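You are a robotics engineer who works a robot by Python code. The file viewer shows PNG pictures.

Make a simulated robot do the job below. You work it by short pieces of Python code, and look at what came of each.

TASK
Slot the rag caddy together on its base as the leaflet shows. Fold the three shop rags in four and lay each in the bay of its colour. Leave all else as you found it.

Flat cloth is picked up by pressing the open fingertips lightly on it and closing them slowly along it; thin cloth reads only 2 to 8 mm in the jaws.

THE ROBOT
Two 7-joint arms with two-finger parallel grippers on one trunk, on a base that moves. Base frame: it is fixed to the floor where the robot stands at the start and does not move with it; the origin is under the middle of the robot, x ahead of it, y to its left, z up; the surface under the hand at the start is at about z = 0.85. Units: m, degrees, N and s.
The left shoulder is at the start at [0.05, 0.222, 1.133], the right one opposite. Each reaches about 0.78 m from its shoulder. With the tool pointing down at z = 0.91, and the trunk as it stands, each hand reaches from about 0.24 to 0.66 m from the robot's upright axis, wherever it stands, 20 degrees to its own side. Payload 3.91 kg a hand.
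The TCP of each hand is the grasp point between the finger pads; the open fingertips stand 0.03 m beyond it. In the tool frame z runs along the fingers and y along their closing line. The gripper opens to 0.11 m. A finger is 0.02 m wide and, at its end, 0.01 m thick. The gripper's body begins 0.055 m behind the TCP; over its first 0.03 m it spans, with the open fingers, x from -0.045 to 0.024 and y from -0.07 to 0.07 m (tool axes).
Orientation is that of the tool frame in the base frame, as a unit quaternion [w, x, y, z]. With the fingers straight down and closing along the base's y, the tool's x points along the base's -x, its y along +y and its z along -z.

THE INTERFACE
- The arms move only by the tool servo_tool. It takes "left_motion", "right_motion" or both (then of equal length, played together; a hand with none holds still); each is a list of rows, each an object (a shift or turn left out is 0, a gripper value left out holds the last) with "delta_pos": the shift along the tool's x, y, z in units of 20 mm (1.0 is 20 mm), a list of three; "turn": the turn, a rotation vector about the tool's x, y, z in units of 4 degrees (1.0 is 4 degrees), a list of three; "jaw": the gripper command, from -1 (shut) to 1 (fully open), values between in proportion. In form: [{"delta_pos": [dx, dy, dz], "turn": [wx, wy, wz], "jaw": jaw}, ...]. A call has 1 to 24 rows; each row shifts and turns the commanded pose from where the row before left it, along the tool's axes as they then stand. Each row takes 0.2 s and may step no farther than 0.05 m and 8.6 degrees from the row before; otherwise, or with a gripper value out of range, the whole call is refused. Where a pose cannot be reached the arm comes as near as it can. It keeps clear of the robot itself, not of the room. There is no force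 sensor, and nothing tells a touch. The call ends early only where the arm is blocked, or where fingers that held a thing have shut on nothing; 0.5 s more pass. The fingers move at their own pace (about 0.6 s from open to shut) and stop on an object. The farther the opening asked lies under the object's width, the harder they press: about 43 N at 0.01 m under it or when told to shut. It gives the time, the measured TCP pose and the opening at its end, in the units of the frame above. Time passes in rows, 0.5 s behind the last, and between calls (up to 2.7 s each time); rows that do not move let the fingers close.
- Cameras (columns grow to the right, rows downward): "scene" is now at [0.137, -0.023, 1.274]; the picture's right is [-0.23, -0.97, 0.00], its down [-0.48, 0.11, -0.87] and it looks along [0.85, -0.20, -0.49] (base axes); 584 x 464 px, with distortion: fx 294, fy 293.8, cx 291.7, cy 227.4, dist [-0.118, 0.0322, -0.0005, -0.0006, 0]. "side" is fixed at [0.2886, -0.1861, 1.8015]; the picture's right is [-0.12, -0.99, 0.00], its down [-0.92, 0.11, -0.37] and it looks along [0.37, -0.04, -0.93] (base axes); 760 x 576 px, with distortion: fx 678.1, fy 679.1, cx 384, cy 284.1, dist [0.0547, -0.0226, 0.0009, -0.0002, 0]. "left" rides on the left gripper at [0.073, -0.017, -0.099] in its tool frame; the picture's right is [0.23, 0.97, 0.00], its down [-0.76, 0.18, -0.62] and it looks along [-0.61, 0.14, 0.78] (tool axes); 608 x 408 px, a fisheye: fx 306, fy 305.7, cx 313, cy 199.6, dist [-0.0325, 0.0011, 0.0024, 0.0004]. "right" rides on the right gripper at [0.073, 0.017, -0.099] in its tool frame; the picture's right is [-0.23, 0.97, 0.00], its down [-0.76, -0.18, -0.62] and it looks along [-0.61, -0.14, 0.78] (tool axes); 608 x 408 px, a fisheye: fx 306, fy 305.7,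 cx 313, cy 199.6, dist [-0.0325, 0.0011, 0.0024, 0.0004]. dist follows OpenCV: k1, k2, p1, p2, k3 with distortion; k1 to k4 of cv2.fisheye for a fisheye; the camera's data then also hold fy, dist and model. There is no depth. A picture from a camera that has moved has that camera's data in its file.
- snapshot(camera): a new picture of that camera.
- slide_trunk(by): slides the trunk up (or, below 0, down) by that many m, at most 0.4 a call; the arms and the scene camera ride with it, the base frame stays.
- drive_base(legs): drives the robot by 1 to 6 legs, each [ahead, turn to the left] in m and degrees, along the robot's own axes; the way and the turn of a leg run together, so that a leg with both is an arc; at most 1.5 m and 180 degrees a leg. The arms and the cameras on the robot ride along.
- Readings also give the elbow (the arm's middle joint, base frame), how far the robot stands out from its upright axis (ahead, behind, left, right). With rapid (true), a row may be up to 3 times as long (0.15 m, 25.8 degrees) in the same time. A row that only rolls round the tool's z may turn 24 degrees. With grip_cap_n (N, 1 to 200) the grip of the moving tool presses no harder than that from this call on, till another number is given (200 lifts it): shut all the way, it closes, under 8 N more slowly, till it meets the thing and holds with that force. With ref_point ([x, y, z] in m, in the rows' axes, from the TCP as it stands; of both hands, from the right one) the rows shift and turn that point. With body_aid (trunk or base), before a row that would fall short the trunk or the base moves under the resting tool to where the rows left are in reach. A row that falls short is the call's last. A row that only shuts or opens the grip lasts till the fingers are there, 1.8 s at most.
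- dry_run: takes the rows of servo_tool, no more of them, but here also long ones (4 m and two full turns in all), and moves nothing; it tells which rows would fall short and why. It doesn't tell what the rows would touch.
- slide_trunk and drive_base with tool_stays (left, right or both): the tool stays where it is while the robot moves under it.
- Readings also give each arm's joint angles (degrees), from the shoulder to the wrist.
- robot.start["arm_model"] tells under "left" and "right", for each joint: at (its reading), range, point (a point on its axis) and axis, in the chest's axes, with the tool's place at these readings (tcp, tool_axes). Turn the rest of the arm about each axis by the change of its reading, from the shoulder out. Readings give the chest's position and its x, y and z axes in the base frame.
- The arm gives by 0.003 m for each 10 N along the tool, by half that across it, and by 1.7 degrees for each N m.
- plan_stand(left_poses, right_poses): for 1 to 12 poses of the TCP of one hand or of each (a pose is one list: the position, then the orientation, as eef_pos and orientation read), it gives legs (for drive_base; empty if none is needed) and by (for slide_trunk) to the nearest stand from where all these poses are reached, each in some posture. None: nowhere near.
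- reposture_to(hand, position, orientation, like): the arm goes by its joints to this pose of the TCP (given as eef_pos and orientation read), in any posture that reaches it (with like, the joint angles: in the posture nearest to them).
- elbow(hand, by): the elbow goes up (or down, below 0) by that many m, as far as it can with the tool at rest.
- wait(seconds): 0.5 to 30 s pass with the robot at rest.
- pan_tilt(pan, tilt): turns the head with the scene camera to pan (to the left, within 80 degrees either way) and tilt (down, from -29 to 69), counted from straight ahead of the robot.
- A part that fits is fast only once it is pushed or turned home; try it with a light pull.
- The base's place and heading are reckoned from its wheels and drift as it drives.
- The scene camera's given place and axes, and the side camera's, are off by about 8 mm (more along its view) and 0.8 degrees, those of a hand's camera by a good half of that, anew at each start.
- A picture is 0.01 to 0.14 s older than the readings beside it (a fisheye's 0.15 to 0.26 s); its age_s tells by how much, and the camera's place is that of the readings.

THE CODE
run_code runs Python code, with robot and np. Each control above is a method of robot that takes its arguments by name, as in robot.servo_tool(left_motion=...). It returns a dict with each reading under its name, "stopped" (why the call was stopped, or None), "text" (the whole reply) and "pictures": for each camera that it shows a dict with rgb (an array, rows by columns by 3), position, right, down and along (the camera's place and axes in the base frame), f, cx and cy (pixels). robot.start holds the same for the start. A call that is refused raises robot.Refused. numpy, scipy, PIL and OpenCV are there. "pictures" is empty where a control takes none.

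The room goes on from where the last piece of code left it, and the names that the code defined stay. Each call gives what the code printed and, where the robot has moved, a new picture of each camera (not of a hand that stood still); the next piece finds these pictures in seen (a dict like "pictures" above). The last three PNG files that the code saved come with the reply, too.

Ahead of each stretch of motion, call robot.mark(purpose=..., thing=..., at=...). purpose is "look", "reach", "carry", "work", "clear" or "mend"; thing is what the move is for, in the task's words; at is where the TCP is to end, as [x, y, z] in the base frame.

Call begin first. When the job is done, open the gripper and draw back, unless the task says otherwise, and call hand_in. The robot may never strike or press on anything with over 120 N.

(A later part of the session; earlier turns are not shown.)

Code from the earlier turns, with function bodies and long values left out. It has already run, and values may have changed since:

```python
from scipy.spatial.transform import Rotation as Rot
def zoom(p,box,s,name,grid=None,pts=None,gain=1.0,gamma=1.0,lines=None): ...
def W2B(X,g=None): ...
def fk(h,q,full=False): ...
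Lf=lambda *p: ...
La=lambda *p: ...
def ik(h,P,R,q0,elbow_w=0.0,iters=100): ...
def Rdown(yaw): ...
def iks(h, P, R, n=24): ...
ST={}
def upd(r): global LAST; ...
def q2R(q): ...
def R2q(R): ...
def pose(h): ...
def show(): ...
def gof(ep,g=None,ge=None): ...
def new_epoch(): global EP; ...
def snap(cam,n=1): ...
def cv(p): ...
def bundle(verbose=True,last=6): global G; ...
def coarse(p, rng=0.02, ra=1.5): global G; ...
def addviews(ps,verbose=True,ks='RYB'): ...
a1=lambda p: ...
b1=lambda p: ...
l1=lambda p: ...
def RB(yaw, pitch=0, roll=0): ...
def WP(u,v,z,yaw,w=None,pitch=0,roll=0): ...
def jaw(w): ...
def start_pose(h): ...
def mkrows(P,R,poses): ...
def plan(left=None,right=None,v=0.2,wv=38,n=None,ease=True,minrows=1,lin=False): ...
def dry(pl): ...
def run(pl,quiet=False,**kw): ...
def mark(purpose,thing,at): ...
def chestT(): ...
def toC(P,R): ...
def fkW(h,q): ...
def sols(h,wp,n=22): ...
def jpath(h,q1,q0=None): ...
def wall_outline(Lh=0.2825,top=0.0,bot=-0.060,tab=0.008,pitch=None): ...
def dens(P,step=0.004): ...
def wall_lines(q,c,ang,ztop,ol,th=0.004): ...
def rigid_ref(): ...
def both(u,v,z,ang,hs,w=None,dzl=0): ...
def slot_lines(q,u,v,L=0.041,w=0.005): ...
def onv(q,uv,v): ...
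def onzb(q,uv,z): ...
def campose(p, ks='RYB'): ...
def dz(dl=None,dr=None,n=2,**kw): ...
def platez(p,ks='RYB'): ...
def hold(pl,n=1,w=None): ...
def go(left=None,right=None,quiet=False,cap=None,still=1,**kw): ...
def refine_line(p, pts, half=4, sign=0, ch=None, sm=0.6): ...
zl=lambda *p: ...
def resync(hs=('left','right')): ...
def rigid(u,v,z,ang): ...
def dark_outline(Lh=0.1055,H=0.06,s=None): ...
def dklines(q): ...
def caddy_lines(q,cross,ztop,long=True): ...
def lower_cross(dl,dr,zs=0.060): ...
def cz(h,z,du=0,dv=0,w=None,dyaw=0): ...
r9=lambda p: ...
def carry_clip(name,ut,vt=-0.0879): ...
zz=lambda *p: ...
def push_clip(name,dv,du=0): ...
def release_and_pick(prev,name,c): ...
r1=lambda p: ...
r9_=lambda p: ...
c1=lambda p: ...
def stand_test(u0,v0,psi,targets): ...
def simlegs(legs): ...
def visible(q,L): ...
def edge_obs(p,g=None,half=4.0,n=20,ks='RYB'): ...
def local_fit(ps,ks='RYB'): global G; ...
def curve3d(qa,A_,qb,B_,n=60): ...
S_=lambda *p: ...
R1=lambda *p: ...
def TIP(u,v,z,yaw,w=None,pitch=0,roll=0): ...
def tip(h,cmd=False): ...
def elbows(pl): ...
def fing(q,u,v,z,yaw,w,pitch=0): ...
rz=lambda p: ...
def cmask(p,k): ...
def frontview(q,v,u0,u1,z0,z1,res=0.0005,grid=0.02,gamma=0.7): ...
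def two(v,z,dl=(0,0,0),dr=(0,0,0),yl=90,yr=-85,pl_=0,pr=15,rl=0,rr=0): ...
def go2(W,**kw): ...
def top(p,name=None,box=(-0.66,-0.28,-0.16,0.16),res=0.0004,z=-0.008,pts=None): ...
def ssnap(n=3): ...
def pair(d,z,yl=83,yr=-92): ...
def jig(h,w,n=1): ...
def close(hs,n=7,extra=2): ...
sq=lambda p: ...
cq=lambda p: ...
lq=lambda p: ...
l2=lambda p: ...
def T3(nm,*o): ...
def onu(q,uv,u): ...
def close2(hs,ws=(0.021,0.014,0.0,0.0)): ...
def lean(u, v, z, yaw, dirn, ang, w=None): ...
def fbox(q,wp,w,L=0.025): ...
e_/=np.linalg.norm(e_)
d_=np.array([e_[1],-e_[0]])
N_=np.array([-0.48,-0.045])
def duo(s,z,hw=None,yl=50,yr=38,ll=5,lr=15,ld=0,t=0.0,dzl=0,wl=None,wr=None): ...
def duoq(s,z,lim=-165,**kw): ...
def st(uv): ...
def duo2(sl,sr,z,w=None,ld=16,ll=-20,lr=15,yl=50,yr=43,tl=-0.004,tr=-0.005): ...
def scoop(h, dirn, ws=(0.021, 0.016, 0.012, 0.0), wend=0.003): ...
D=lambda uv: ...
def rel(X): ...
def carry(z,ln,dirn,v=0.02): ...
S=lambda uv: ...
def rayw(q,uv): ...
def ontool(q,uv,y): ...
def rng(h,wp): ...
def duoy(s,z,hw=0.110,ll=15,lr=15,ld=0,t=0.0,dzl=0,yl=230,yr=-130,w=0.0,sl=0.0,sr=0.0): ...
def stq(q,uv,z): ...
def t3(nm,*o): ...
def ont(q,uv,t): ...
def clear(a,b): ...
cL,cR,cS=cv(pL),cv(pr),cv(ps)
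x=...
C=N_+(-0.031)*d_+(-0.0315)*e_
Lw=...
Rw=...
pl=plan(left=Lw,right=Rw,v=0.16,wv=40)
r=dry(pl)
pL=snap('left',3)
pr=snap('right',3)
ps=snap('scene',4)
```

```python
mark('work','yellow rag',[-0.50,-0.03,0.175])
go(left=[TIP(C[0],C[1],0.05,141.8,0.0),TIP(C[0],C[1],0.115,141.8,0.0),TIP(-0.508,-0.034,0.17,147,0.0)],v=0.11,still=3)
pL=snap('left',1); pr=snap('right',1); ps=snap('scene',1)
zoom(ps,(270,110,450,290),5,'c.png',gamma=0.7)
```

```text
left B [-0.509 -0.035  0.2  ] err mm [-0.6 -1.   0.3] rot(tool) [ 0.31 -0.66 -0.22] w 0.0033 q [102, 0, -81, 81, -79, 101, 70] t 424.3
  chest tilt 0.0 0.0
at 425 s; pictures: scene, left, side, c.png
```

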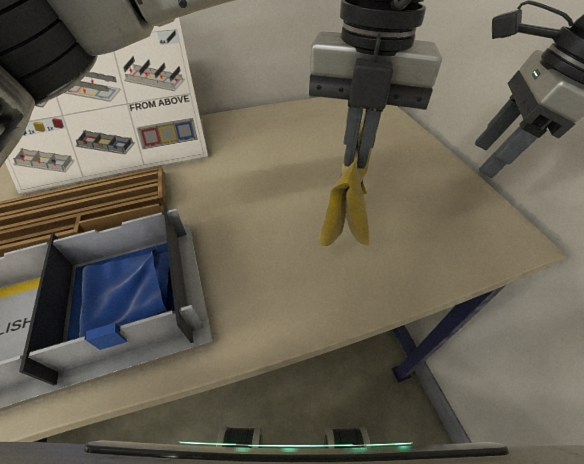

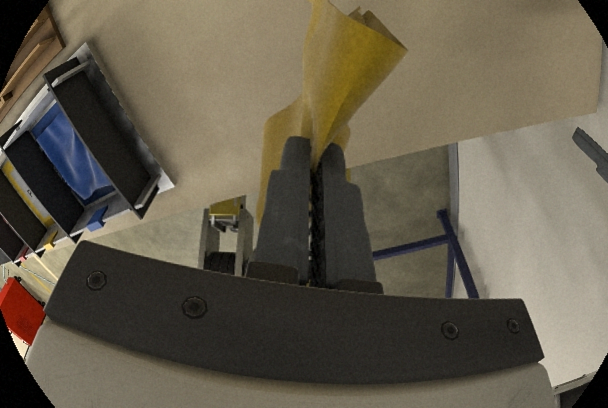

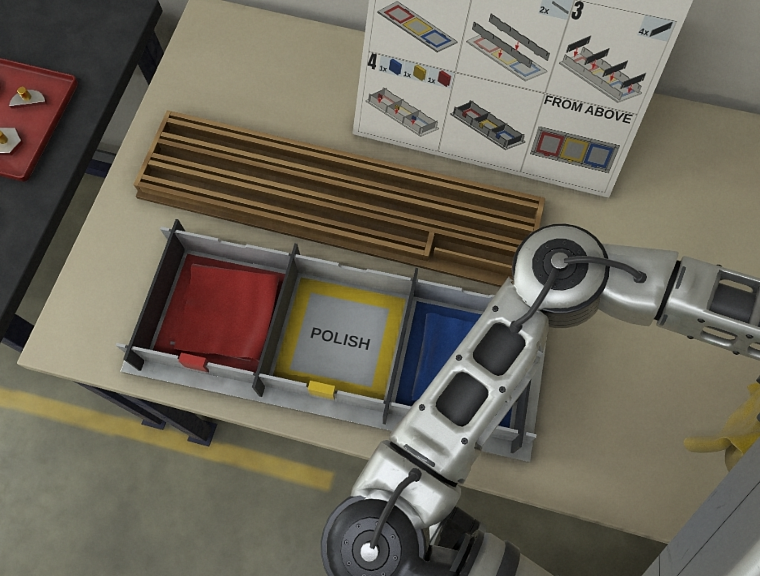

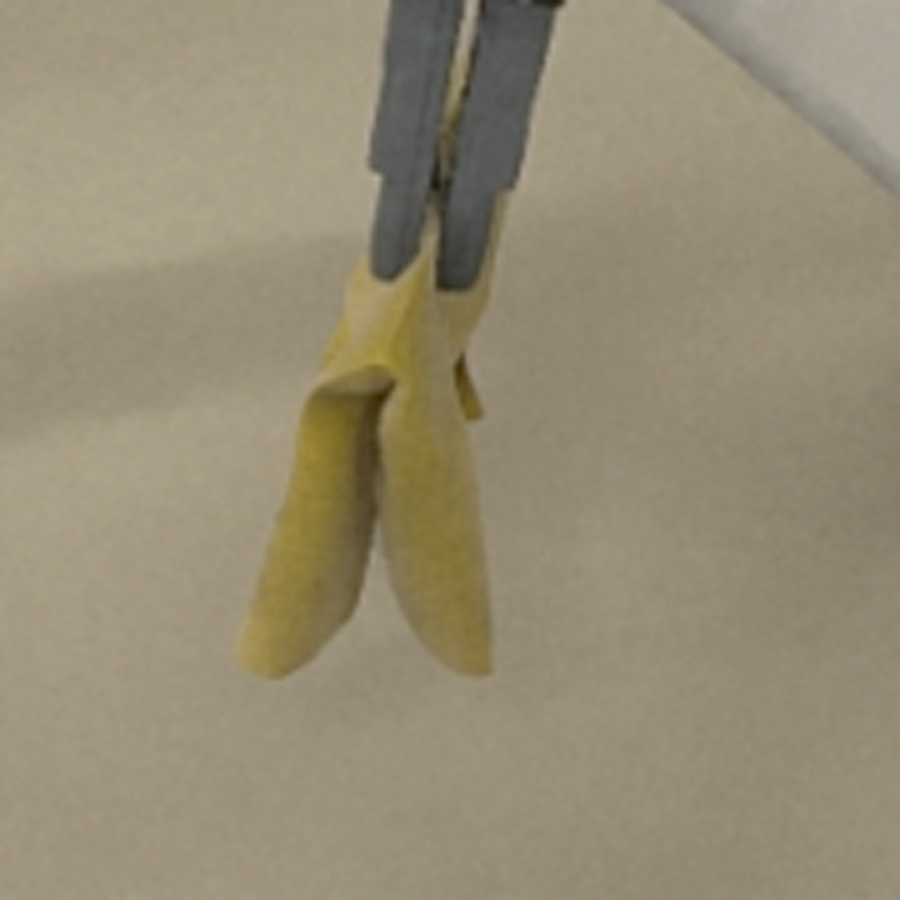

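```python
def lay(sg,pts,v=-0.002,yaw=180):
    # sg=-1: moving toward -u (entry over the red/yellow wall); pts given for that case
    return [lean(-sg*u,v,z,yaw,(sg,0),ln,w) for u,z,ln,w in pts]
PT=[(0.138,0.150,4,0.0),(0.112,0.143,8,0.0),(0.086,0.138,13,0.0),(0.055,0.120,19,0.0),(0.024,0.092,24,0.0),(-0.002,0.063,26,0.0),(-0.022,0.042,23,0.0),(-0.039,0.026,18,0.0),(-0.041,0.025,16,0.014),(-0.053,0.029,6,0.014),(-0.057,0.048,2,0.014),(-0.05,0.10,0,0.014)]
def rows_from(wps,h='left'):
    p,R=start_pose(h)[:2]
    out=[]
    for q,Q,w in wps:
        out.append({'delta_pos':list(R.T@(q-p)/0.02),'turn':list(np.degrees(Rot.from_matrix(R.T@Q).as_rotvec())/4)})
        p,R=q,Q
    return out
carA=[lean(-0.40,-0.01,0.19,160,(1,0),8,0.0),lean(-0.25,0.015,0.195,172,(1,0),18,0.0),lean(-0.10,0.02,0.195,180,(1,0),24,0.0),lean(0.02,0.01,0.195,180,(1,0),22,0.0),lean(0.11,0.0,0.19,180,(1,0),8,0.0),lean(0.142,-0.002,0.175,180,(1,0),0,0.0)]
carB=[lean(-0.40,-0.02,0.19,160,(1,0),1,0.0),lean(-0.28,-0.006,0.19,175,(1,0),2,0.0),lean(-0.18,-0.002,0.175,180,(1,0),3,0.0)]
for nm,W in (('A',carA+lay(-1,PT)),('B',carB+lay(1,PT))):
    r=robot.dry_run(left_motion=rows_from(W))
    print(nm,r['text'][:700])
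    for wp in W[-12:]:
        s_=sols('left',wp)
        print('  ',np.round(W2B(wp[0]).ravel(),3),[(int(a),[int(x) for x in b[:4]]) for a,b in s_][:7])
```

```text
A every row is in reach
   [ 0.136 -0.002  0.18 ] [(80, [86, 117, -68, 112]), (90, [71, 120, -60, 112]), (100, [58, 125, -55, 112]), (110, [47, 129, -52, 112]), (120, [38, 134, -51, 112]), (130, [29, 140, -51, 112]), (140, [21, 145, -52, 112])]
   [ 0.108 -0.002  0.173] [(80, [89, 114, -70, 119]), (90, [71, 118, -60, 119]), (100, [58, 123, -53, 119]), (110, [46, 128, -49, 119]), (120, [36, 133, -47, 119]), (130, [28, 139, -46, 119]), (140, [20, 145, -47, 119])]
   [ 0.079 -0.002  0.167] [(80, [92, 110, -73, 125]), (90, [70, 114, -58, 125]), (100, [55, 119, -49, 125]), (110, [43, 125, -44, 125]), (120, [33, 131, -41, 125]), (130, [25, 138, -40, 125]), (140, [18, 145, -40, 125])]
   [ 0.045 -0.002  0.148] [(90, [70, 106, -60, 131]), (100, [49, 112, -44, 131]), (110, [35, 119, -36, 131]), (120, [26, 126, -32, 131]), (130, [18, 134, -31, 131]), (140, [12, 141, -31, 131]), (180, [169, 8, 139, 131])]
   [ 0.012 -0.002  0.119] [(90, [72, 97, -67, 135]), (100, [32, 103, -32, 135]), (110, [18, 111, -23, 135]), (120, [10, 120, -20, 135]), (130, [5, 128, -19, 135]), (140, [0, 137, -20, 135]), (150, [-3, 145, -21, 135])]
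   [-0.015 -0.002  0.09 ] [(90, [6, 89, -7, 136]), (100, [-4, 98, -1, 136]), (110, [-6, 107, -3, 136]), (120, [-8, 116, -5, 136]), (130, [-10, 125, -7, 136]), (140, [-12, 134, -10, 136]), (150, [-14, 143, -12, 136])]
   [-0.034 -0.002  0.07 ] [(90, [45, 86, -50, 136]), (100, [-25, 97, 16, 136]), (110, [-17, 106, 4, 136]), (120, [-16, 115, 0, 136]), (130, [-17, 124, -3, 136]), (140, [-18, 134, -6, 136]), (150, [-20, 143, -9, 136])]
   [-0.048 -0.002  0.055] [(80, [5, 77, -8, 136]), (90, [33, 86, -40, 136]), (100, [-29, 96, 18, 136]), (110, [-20, 105, 5, 136]), (120, [-18, 114, 0, 136]), (130, [-19, 124, -3, 136]), (140, [-20, 133, -6, 136])]
   [-0.049 -0.002  0.054] [(80, [0, 77, -3, 136]), (90, [15, 86, -22, 136]), (100, [-19, 96, 9, 136]), (110, [-15, 105, 0, 136]), (120, [-15, 114, -2, 136]), (130, [-17, 123, -5, 136]), (140, [-19, 132, -8, 136])]
   [-0.056 -0.002  0.059] [(70, [-12, 69, 17, 136]), (80, [-24, 77, 24, 136]), (90, [111, 95, -116, 136]), (100, [27, 98, -35, 136]), (110, [6, 106, -20, 136]), (120, [-1, 114, -16, 136]), (130, [-6, 123, -16, 136])]
   [-0.058 -0.002  0.078] [(70, [-16, 70, 26, 135]), (80, [-36, 78, 40, 135]), (80, [143, 101, -139, 135]), (90, [90, 97, -90, 135]), (100, [36, 101, -41, 135]), (110, [16, 108, -26, 135]), (120, [7, 117, -21, 135])]
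   [-0.05  -0.002  0.13 ] [(70, [-22, 76, 41, 134]), (70, [157, 103, -138, 134]), (80, [-62, 81, 76, 134]), (80, [117, 98, -103, 134]), (90, [64, 100, -54, 134]), (100, [38, 107, -33, 134]), (110, [26, 115, -26, 134])]
B every row is in reach
   [-0.136 -0.002  0.18 ] [(70, [60, 74, -33, 132]), (80, [95, 80, -71, 132]), (90, [147, 79, -127, 132]), (90, [-32, 100, 52, 132]), (100, [-9, 108, 25, 132]), (110, [-1, 116, 14, 132]), (120, [1, 125, 6, 132])]
   [-0.108 -0.002  0.173] [(70, [22, 81, 3, 132]), (80, [103, 90, -81, 132]), (90, [21, 99, -3, 132]), (100, [18, 108, -5, 132]), (110, [16, 117, -7, 132]), (120, [13, 125, -9, 132]), (130, [11, 134, -11, 132])]
   [-0.079 -0.002  0.167] [(60, [-5, 72, 36, 131]), (70, [-32, 79, 58, 131]), (70, [147, 100, -121, 131]), (80, [95, 99, -75, 131]), (90, [57, 104, -42, 131]), (100, [40, 111, -30, 131]), (110, [30, 119, -25, 131])]
   [-0.045 -0.002  0.148] [(60, [-30, 66, 58, 128]), (60, [149, 113, -121, 128]), (70, [-53, 70, 74, 128]), (70, [126, 109, -105, 128]), (80, [100, 108, -84, 128]), (90, [74, 111, -65, 128]), (100, [55, 115, -52, 128])]
   [-0.012 -0.002  0.119] [(50, [-25, 54, 57, 124]), (50, [154, 125, -122, 124]), (60, [-39, 59, 63, 124]), (60, [140, 120, -116, 124]), (70, [-56, 62, 73, 124]), (70, [123, 117, -106, 124]), (80, [104, 116, -94, 124])]
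   [ 0.015 -0.002  0.09 ] [(50, [-29, 50, 58, 119]), (50, [150, 129, -121, 119]), (60, [-41, 54, 63, 119]), (60, [138, 125, -116, 119]), (70, [-55, 57, 69, 119]), (70, [124, 122, -110, 119]), (80, [108, 119, -102, 119])]
   [ 0.034 -0.002  0.07 ] [(50, [-29, 48, 58, 118]), (50, [150, 131, -121, 118]), (60, [-41, 52, 61, 118]), (60, [138, 127, -118, 118]), (70, [-54, 55, 66, 118]), (70, [125, 124, -113, 118]), (80, [110, 121, -106, 118])]
   [ 0.048 -0.002  0.055] [(60, [-40, 51, 59, 118]), (60, [139, 128, -120, 118]), (70, [-53, 55, 64, 118]), (70, [126, 124, -115, 118]), (80, [112, 121, -108, 118]), (90, [96, 119, -100, 118]), (100, [78, 118, -90, 118])]
   [ 0.049 -0.002  0.054] [(60, [-40, 51, 59, 118]), (60, [139, 128, -120, 118]), (70, [-53, 55, 64, 118]), (70, [126, 124, -115, 118]), (80, [112, 121, -108, 118]), (90, [96, 119, -100, 118]), (100, [78, 118, -89, 118])]
   [ 0.056 -0.002  0.059] [(60, [-38, 53, 57, 122]), (60, [141, 126, -122, 122]), (70, [-52, 57, 63, 122]), (70, [127, 122, -116, 122]), (80, [112, 119, -107, 122]), (90, [94, 117, -96, 122]), (100, [75, 117, -85, 122])]
   [ 0.058 -0.002  0.078] [(70, [-53, 60, 66, 124]), (70, [126, 119, -113, 124]), (80, [109, 117, -102, 124]), (90, [90, 116, -90, 124]), (100, [70, 117, -77, 124]), (110, [53, 119, -67, 124]), (120, [38, 123, -59, 124])]
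   [ 0.05  -0.002  0.13 ] [(70, [-58, 66, 78, 125]), (70, [121, 113, -101, 125]), (80, [99, 113, -85, 125]), (90, [78, 115, -71, 125]), (100, [61, 118, -60, 125]), (110, [46, 123, -53, 125]), (120, [35, 129, -48, 125])]
at 425 s; pictures: scene, side
```

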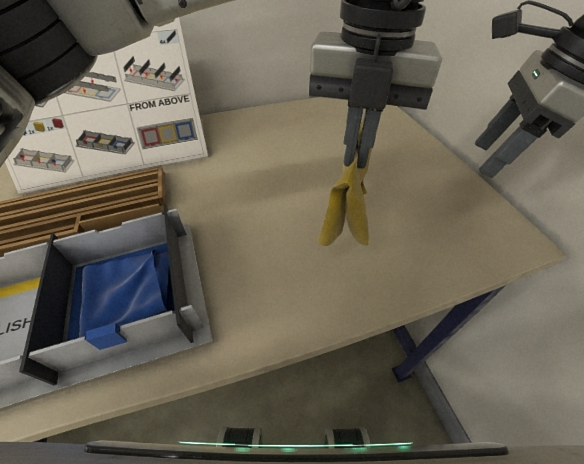

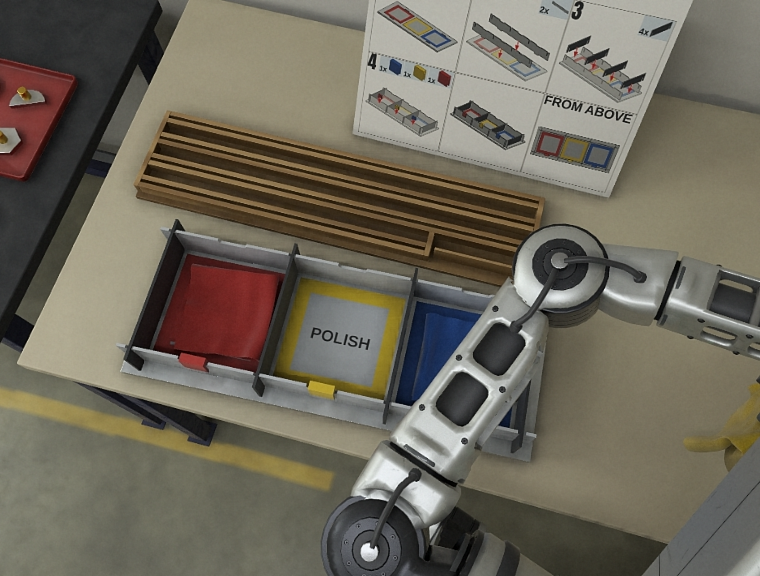

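```python
carB=[lean(-0.42,-0.02,0.193,159,(1,0),2,0.0),lean(-0.31,-0.007,0.197,173,(1,0),5,0.0),lean(-0.22,-0.002,0.19,180,(1,0),7,0.0),lean(-0.165,-0.002,0.168,180,(1,0),8,0.0),lean(-0.138,-0.002,0.150,180,(1,0),9,0.0)]
pl=plan(left=carB,v=0.15,wv=30)
pl=hold(pl,2) or pl
r=dry(pl)
if 'short' not in r['text']:
    mark('carry','yellow rag',[0.039,-0.002,0.026])
    run(pl)
pL=snap('left',1); ps=snap('scene',1); pd2=snap('side',1)
zoom(ps,(0,100,240,380),4,'a.png',gamma=0.7)
```

```text
16 rows; every row is in reach
left B [-0.133 -0.004  0.181] err mm [ 0.1 -1.8  1. ] rot(tool) [ 0.43 -0.43  0.  ] w 0.0033 q [98, 85, -74, 133, -70, 98, 72] t 428.7
at 429 s; pictures: scene, left, side, a.png
```

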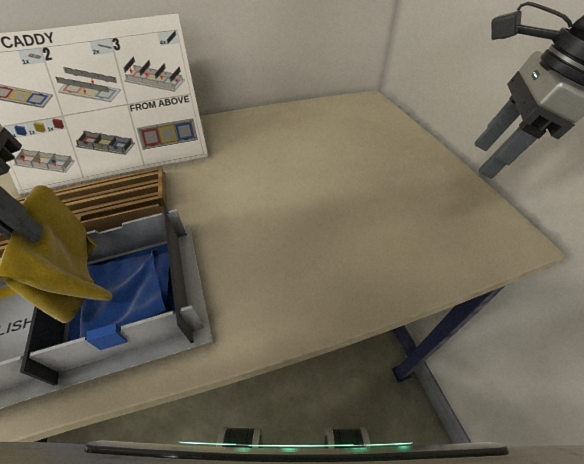

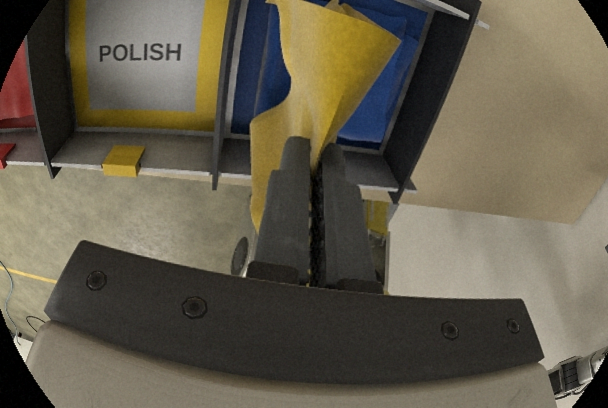

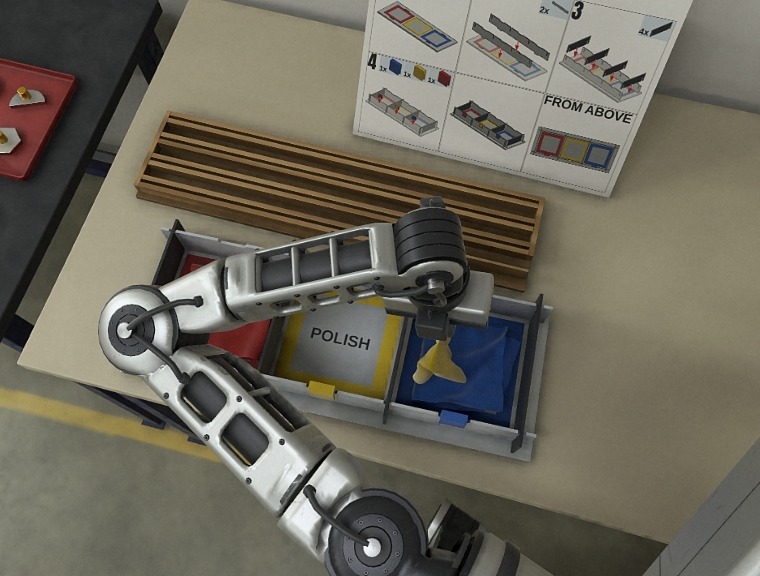

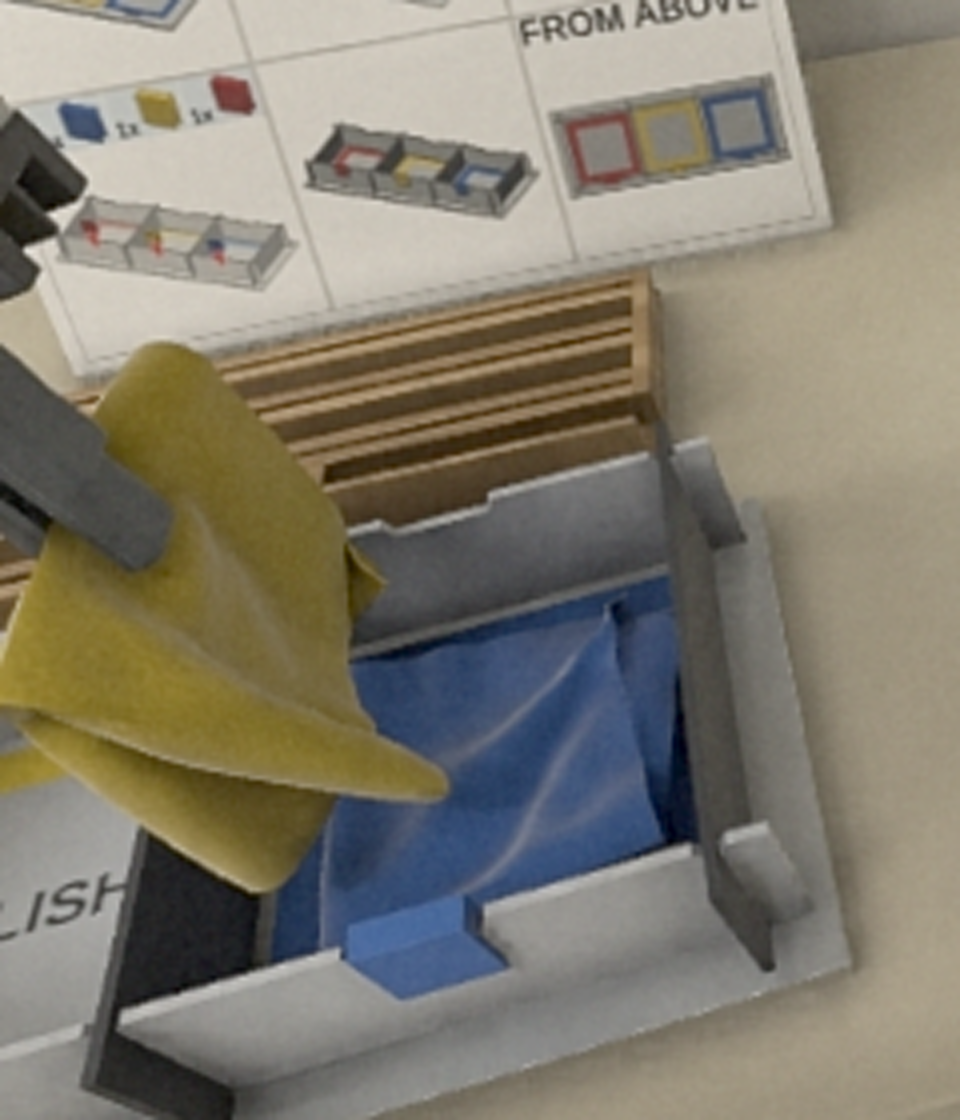

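```python
pL=snap('left',3); ps=snap('scene',3); pd2=snap('side',4)
zoom(pd2,(385,310,505,420),8,'b.png',gamma=0.7)
zoom(pL,(220,0,440,250),4,'c.png',gamma=0.7)
cL,cS,cD=cv(pL),cv(ps),cv(pd2)
t3('flare+',(cS,(0,100),4,(262,890)),(cD,(0,0),1,(419,383)))
t3('flare-',(cS,(0,100),4,(447,792)),(cD,(0,0),1,(466,381)))
```

```text
flare+ [-0.123 -0.052  0.05 ] [[0.3, -0.6], [-0.4, 0.4]]
flare- [-0.183 -0.037  0.054] [[0.6, -1.0], [-0.8, 0.7]]
at 429 s; pictures: b.png, c.png
```

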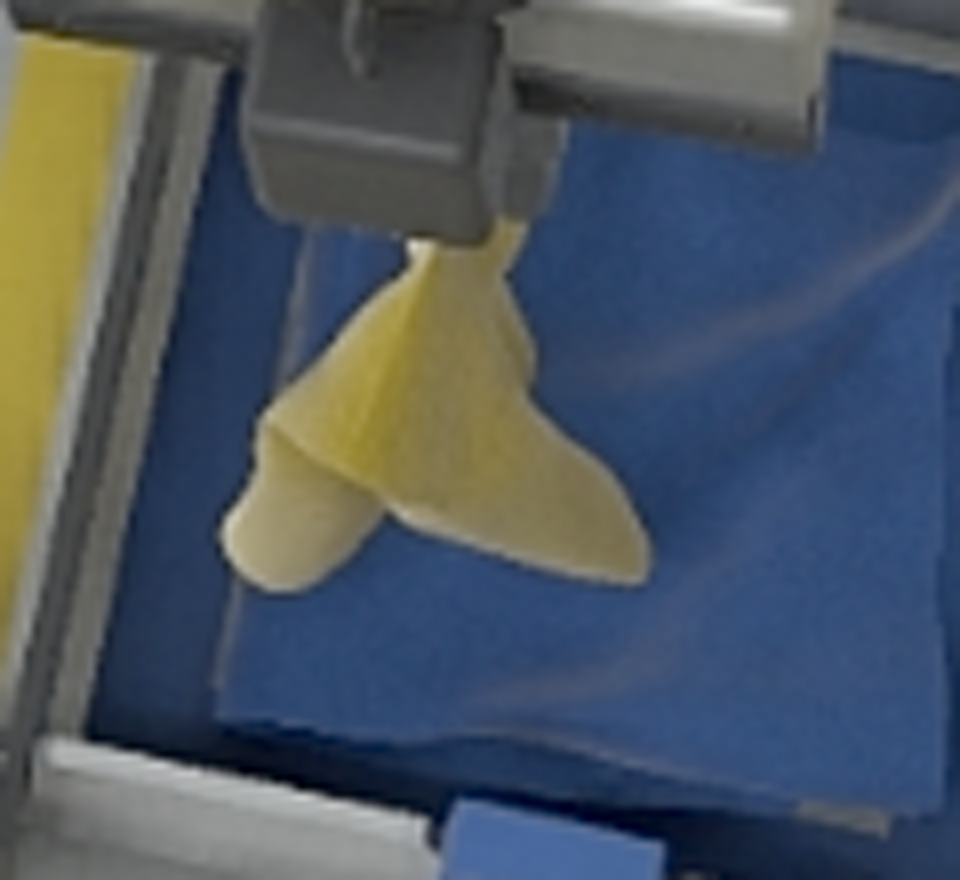

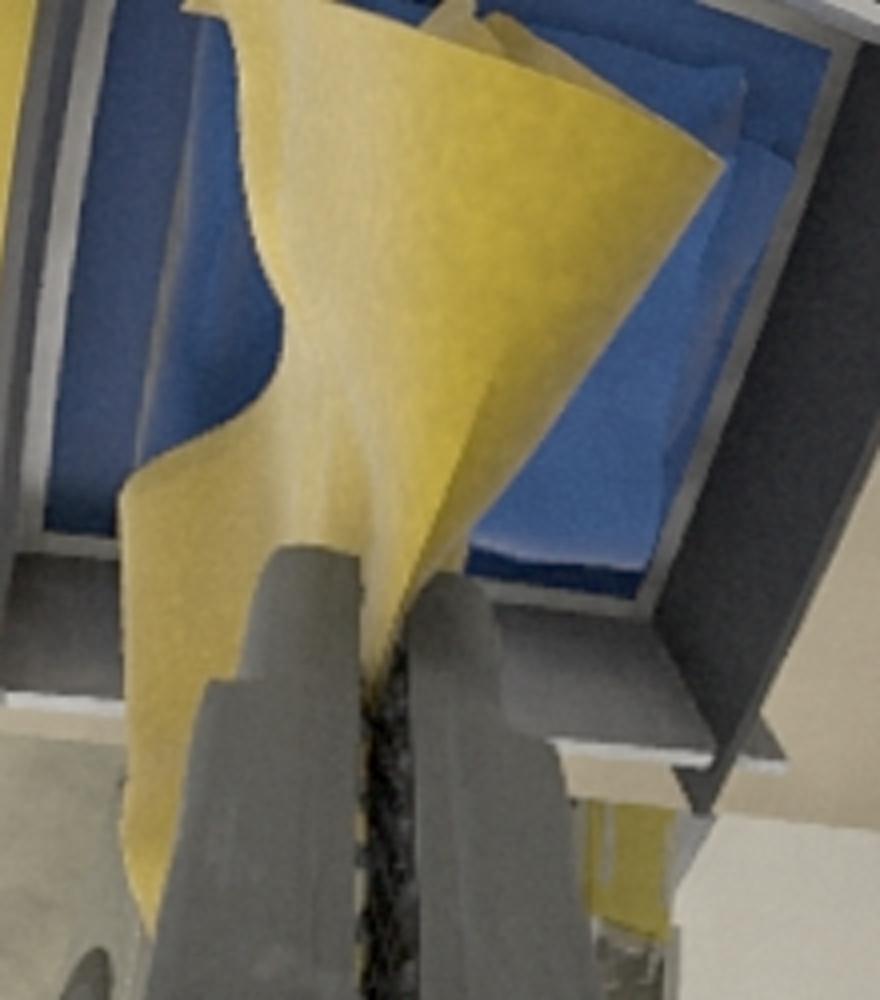

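```python
PT=[(0.130,0.136,10,0.0),(0.105,0.128,13,0.0),(0.078,0.122,17,0.0),(0.050,0.108,21,0.0),(0.024,0.086,25,0.0),(-0.002,0.062,26,0.0),(-0.021,0.042,23,0.0),(-0.037,0.026,18,0.0)]
pl=plan(left=lay(1,PT,v=-0.001),v=0.075,wv=25)
pl=hold(pl,2) or pl
print(len(pl['left']))
r=dry(pl)
if 'short' not in r['text']:
    mark('carry','yellow rag',[0.037,-0.001,0.026])
    run(pl)
pL=snap('left',3); ps=snap('scene',3); pd2=snap('side',3)
zoom(pd2,(240,250,440,430),5,'b.png',gamma=0.7)
zoom(pL,(120,0,560,300),2.5,'c.png',gamma=0.7)
zoom(ps,(0,200,200,400),5,'a.png',gamma=0.7)
```

```text
18
18 rows; every row is in reach
left B [ 0.047 -0.004  0.056] err mm [ 1.2 -2.6  1.4] rot(tool) [-0.03 -0.35 -0.08] w 0.0033 q [91, 119, -98, 118, -77, 79, 18] t 432.5
at 433 s; pictures: scene, left, side, b.png, c.png, a.png
```

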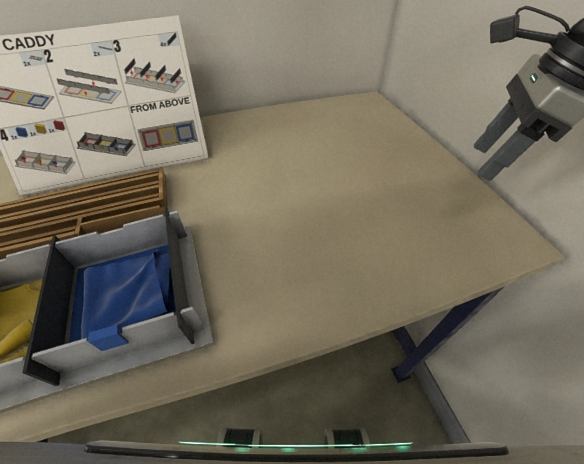

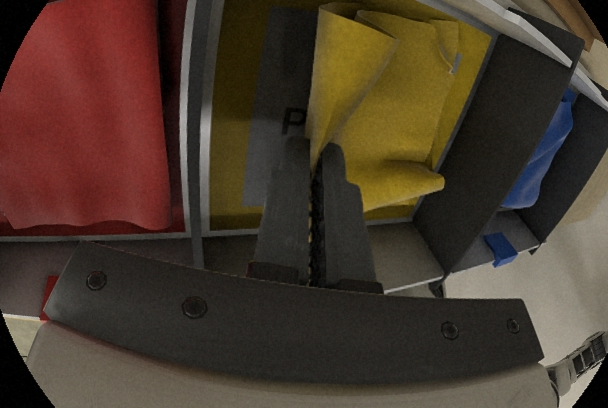

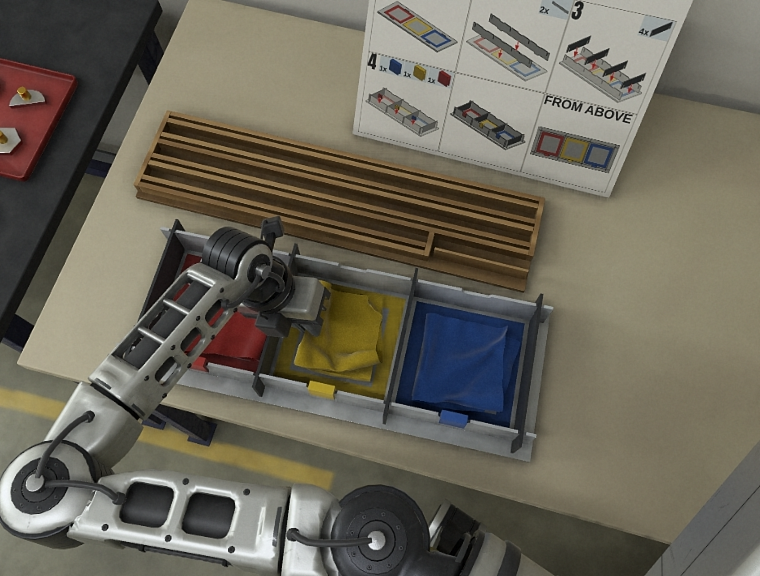

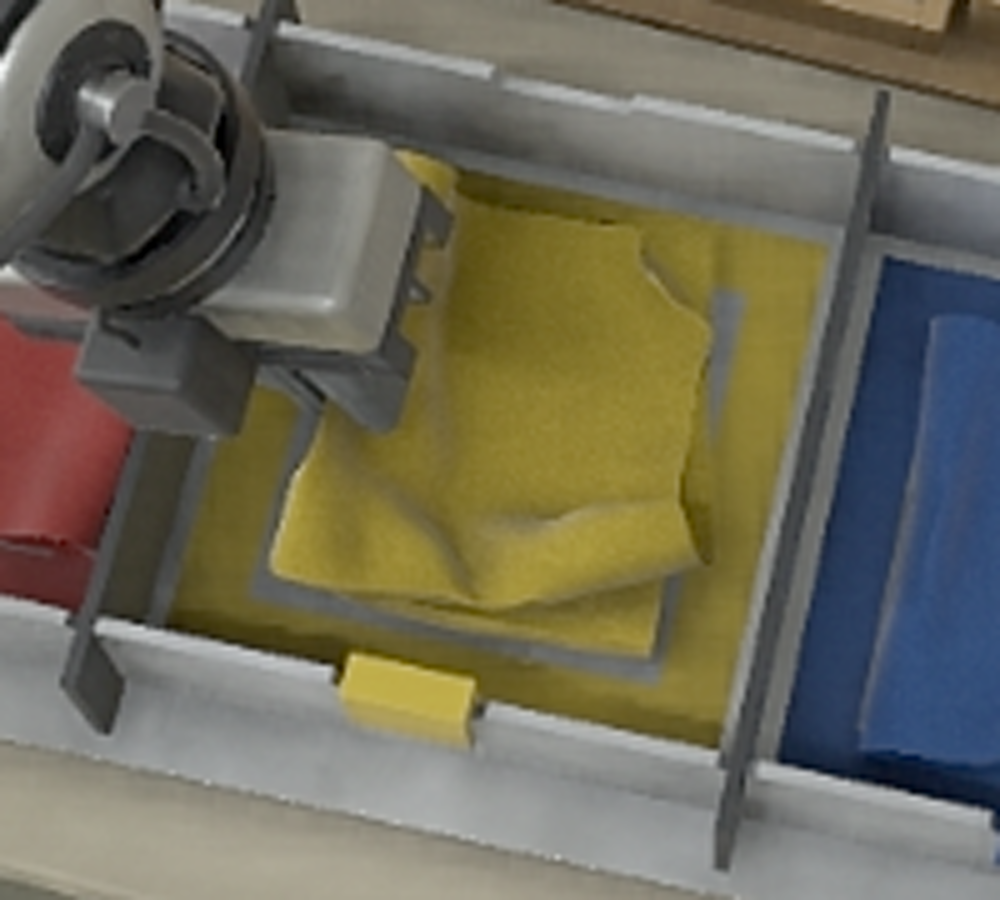

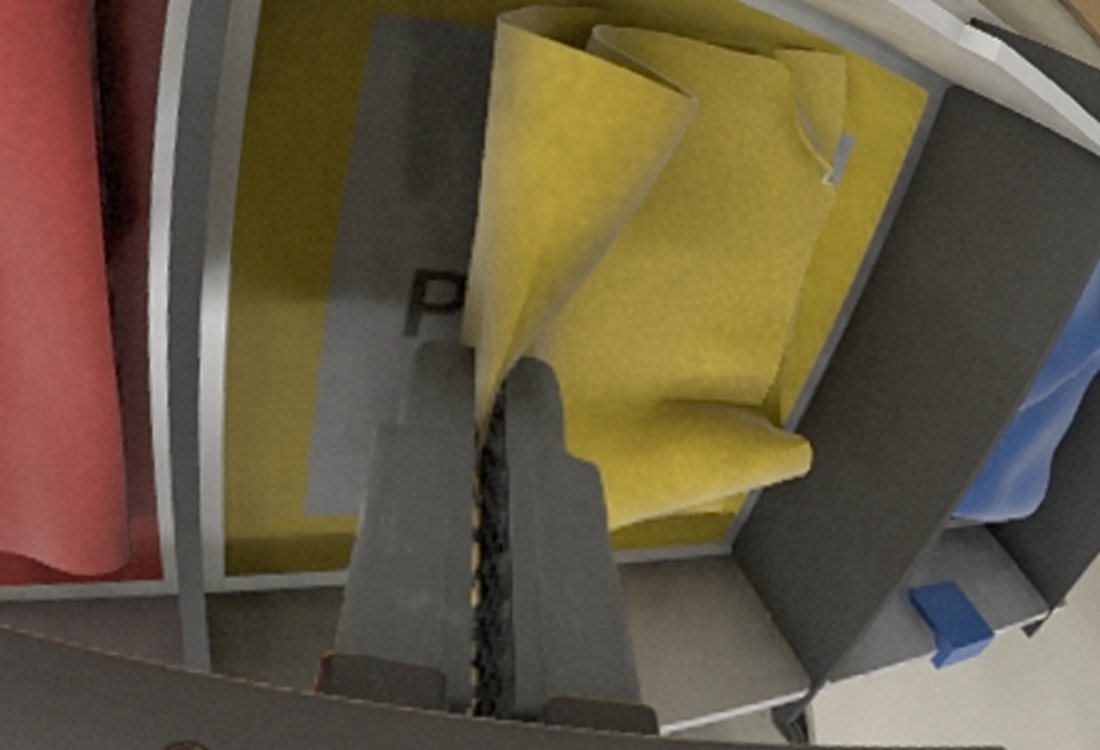

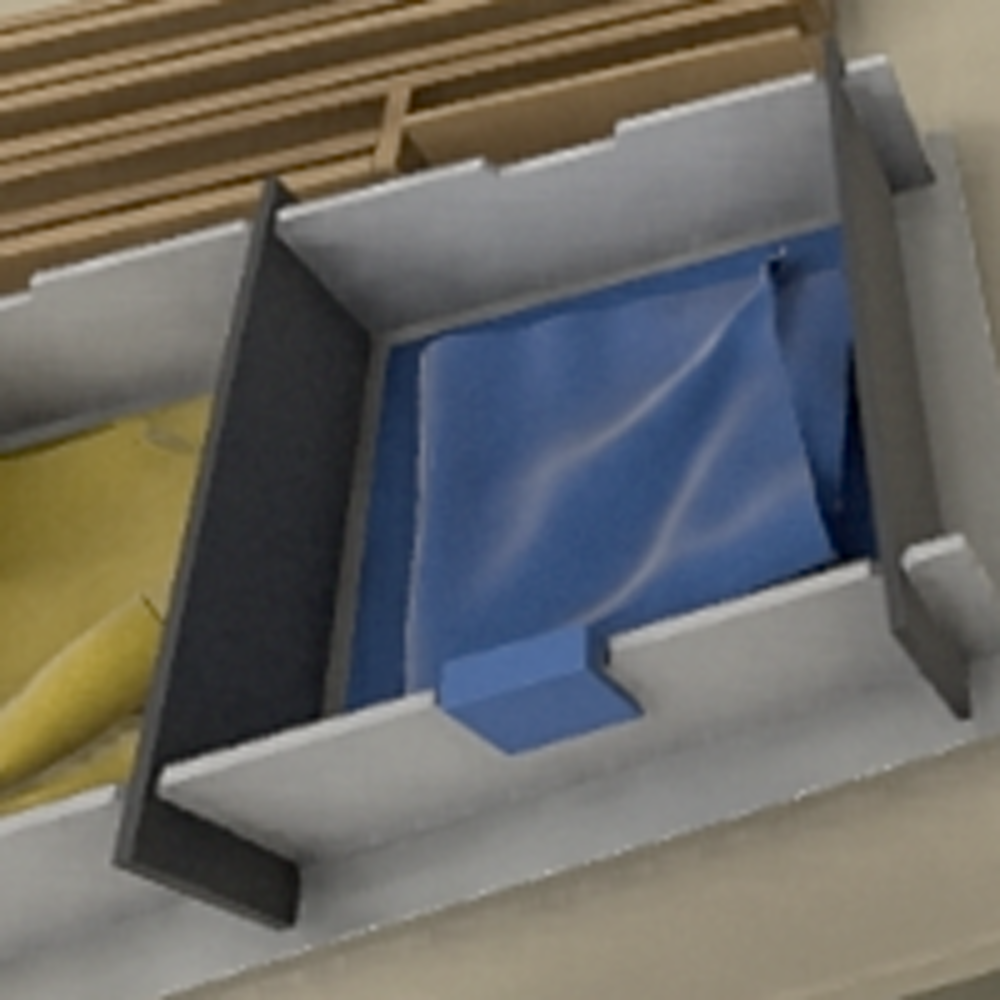

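```python
W=[lean(0.0385,0.000,0.0255,180,(1,0),16.5,0.014),lean(0.040,0.002,0.025,180,(1,0),15,0.014),lean(0.044,0.007,0.025,180,(1,0),12,0.014),lean(0.049,0.015,0.026,180,(1,0),8,0.014),lean(0.0525,0.024,0.028,180,(1,0),4.5,0.014),lean(0.054,0.030,0.036,180,(1,0),2,0.014),lean(0.054,0.030,0.056,180,(1,0),1,0.014),lean(0.055,0.022,0.085,180,(1,0),2,0.014),lean(0.058,0.010,0.11,180,(1,0),4,0.02),lean(0.06,0.003,0.12,180,(1,0),5,0.025)]
pl={'left':W}
pl=hold(pl,2) or pl
r=dry(pl)
if 'short' not in r['text']:
    mark('clear','yellow rag',[0.06,0.003,0.12])
    run(pl)
pL=snap('left',4); ps=snap('scene',3); pd2=snap('side',4)
zoom(pd2,(240,250,440,430),5,'b.png',gamma=0.7)
zoom(pL,(230,0,530,230),4,'c.png',gamma=0.7)
top(pL,'a.png',box=(-0.11,0.11,-0.11,0.11),res=0.00022,z=0.006)
```

```text
12 rows; every row is in reach
left B [0.063 0.    0.151] err mm [ 0.4 -2.8  1.6] rot(tool) [ 0.08 -0.22 -0.14] w 0.0252 q [93, 115, -78, 120, -79, 102, 28] t 435.0
at 435 s; pictures: scene, left, side, b.png, c.png, a.png
```

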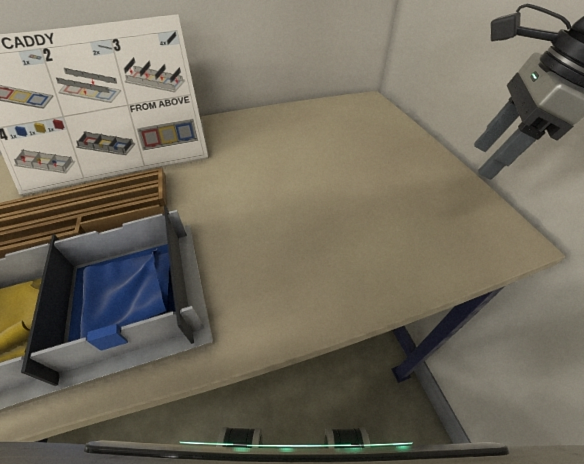

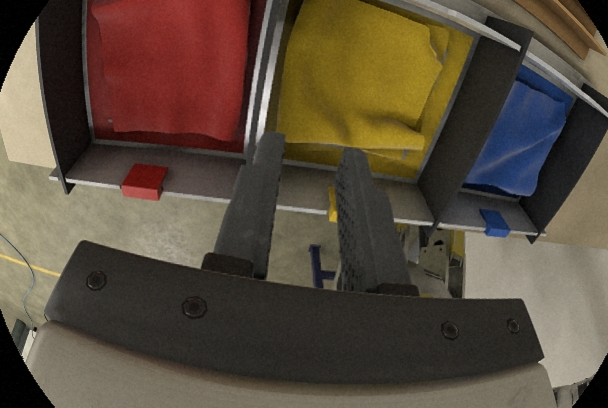

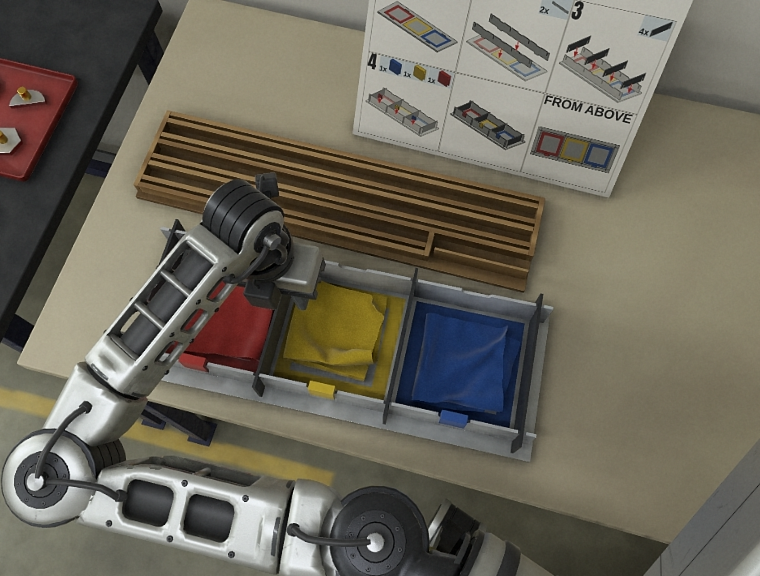

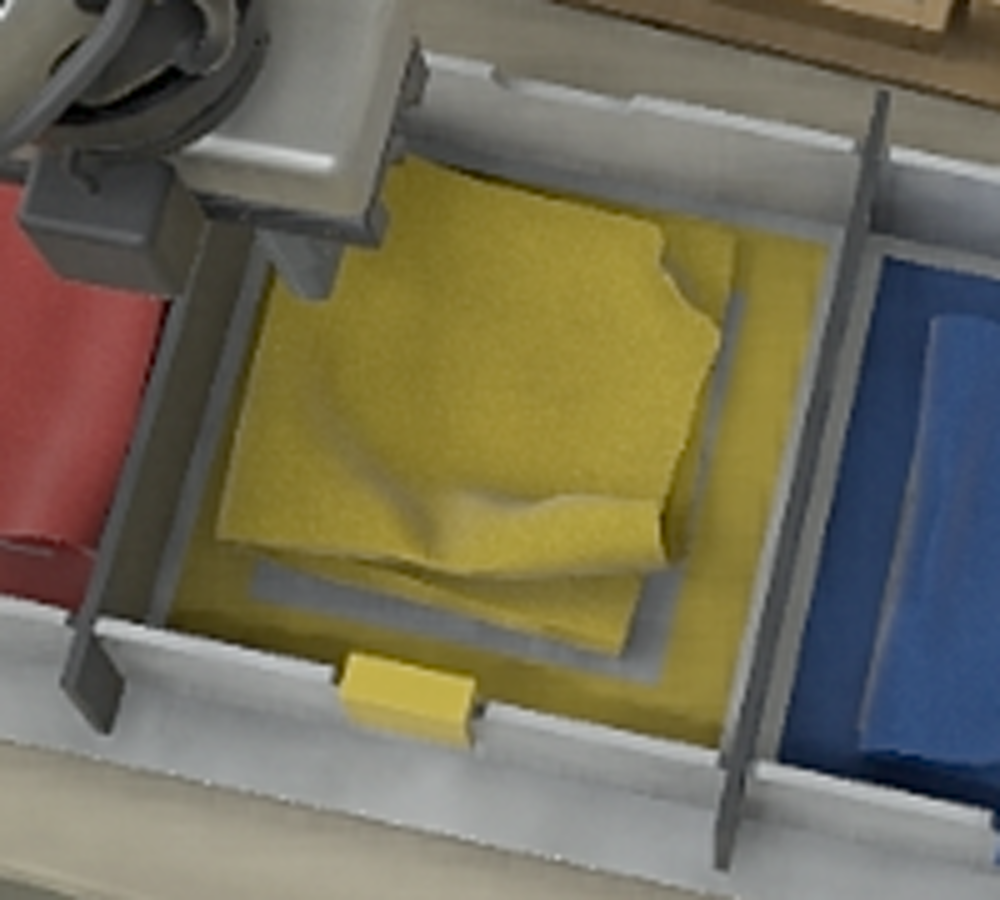

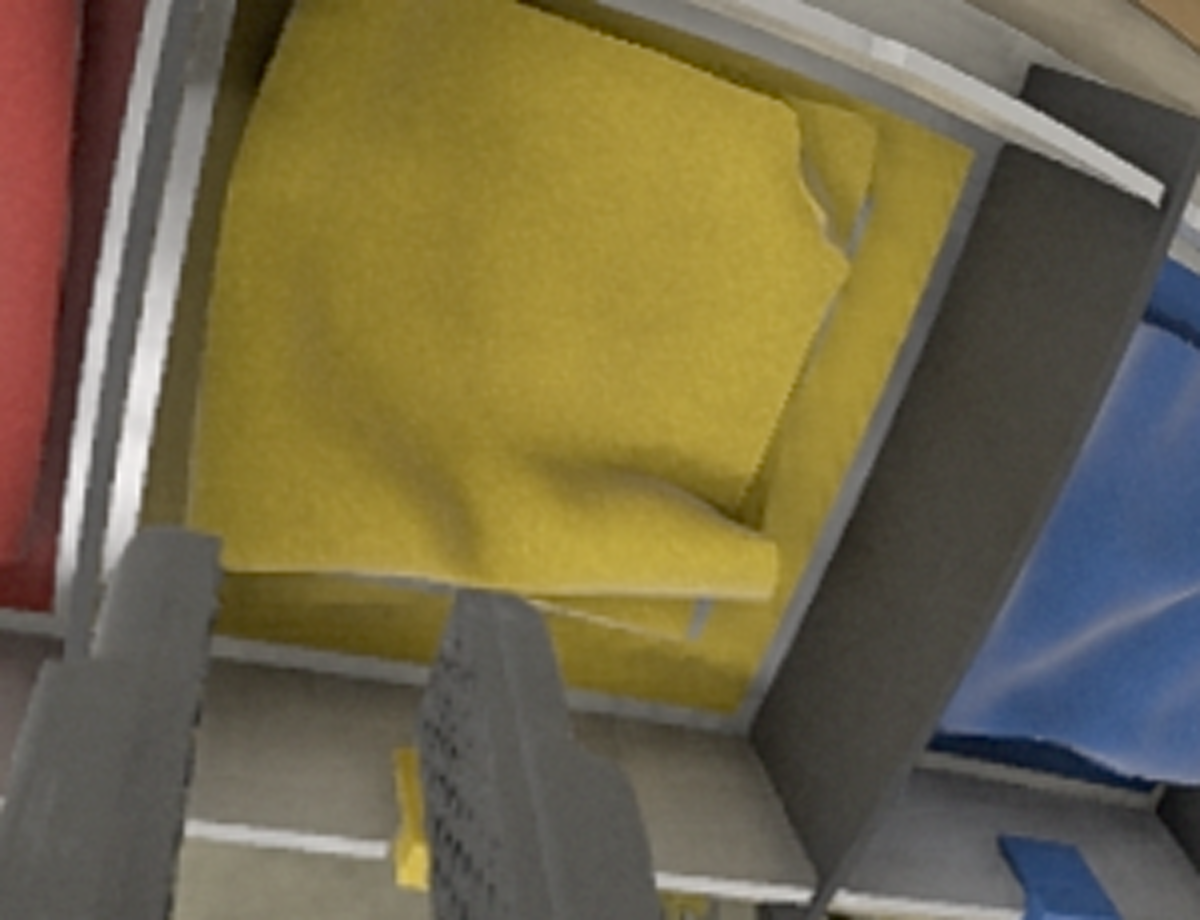

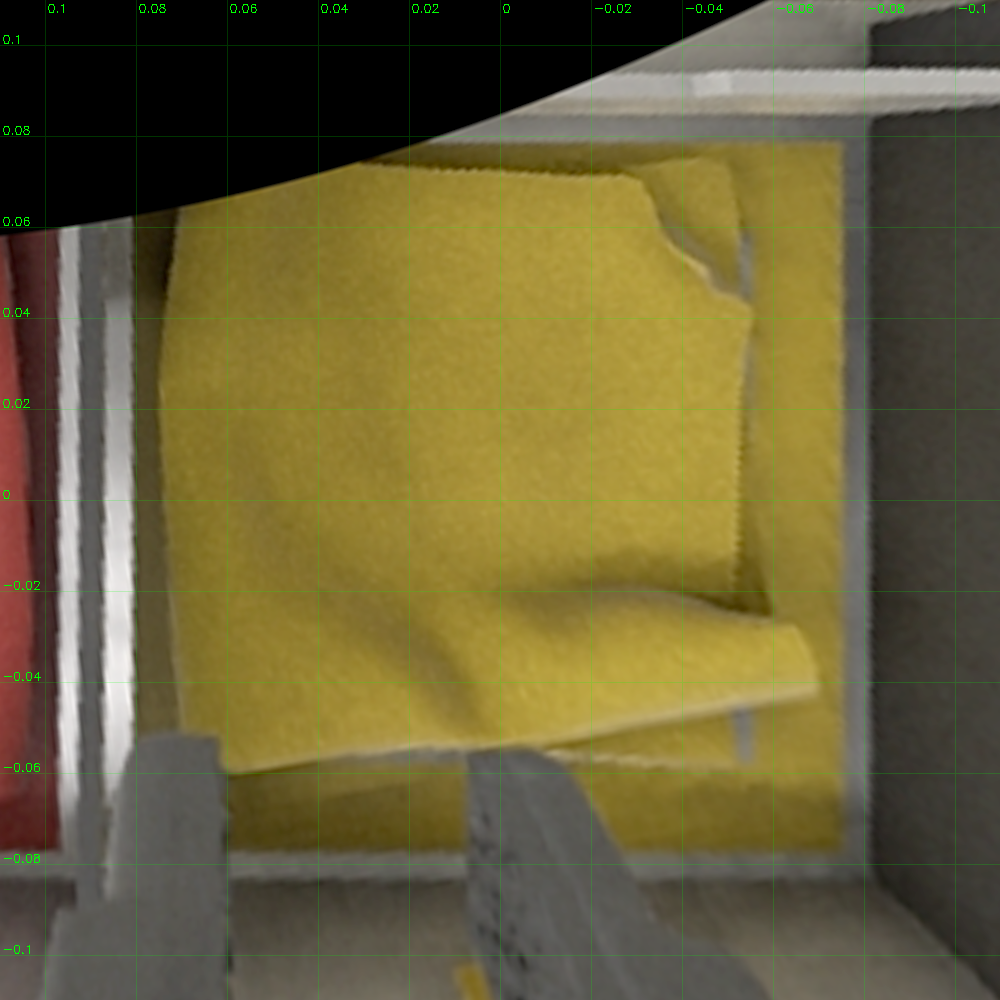

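```python
ps=snap('scene',8); pL=snap('left',8); pd2=snap('side',8)
cL,cS,cD=cv(pL),cv(ps),cv(pd2)
zoom(ps,(0,265,70,385),9,'a.png',gamma=0.7)
zoom(pd2,(320,335,395,395),13,'b.png',gamma=0.7)
zoom(pL,(345,95,440,175),11,'c.png',gamma=0.7)
t3('tube tip',(cL,(230,0),4,(775,592)),(cD,(240,250),5,(668,562)))
t3('tube top',(cL,(230,0),4,(775,543)),(cD,(240,250),5,(660,503)))
t3('low corner',(cL,(230,0),4,(690,638)),(cD,(240,250),5,(624,653)))
t3('far corner',(cL,(230,0),4,(876,116)),(cD,(240,250),5,(737,228)))
t3('ear base a',(cL,(230,0),4,(795,108)),(cD,(240,250),5,(660,226)))
t3('ear base b',(cL,(230,0),4,(849,264)),(cD,(240,250),5,(720,335)))
```

```text
tube tip [-0.057 -0.031  0.027] [[-0.4, 0.2], [0.2, -0.2]]
tube top [-0.05  -0.017  0.03 ] [[1.0, -0.4], [-0.6, 0.4]]
low corner [-0.05  -0.054  0.012] [[-0.5, 0.2], [0.4, -0.2]]
far corner [-0.052  0.077  0.001] [[0.8, -0.6], [-0.4, 0.5]]
ear base a [-0.03   0.072  0.007] [[0.5, -0.3], [-0.2, 0.3]]
ear base b [-0.055  0.043  0.007] [[0.3, -0.1], [-0.1, 0.1]]
at 435 s; pictures: a.png, b.png, c.png
```

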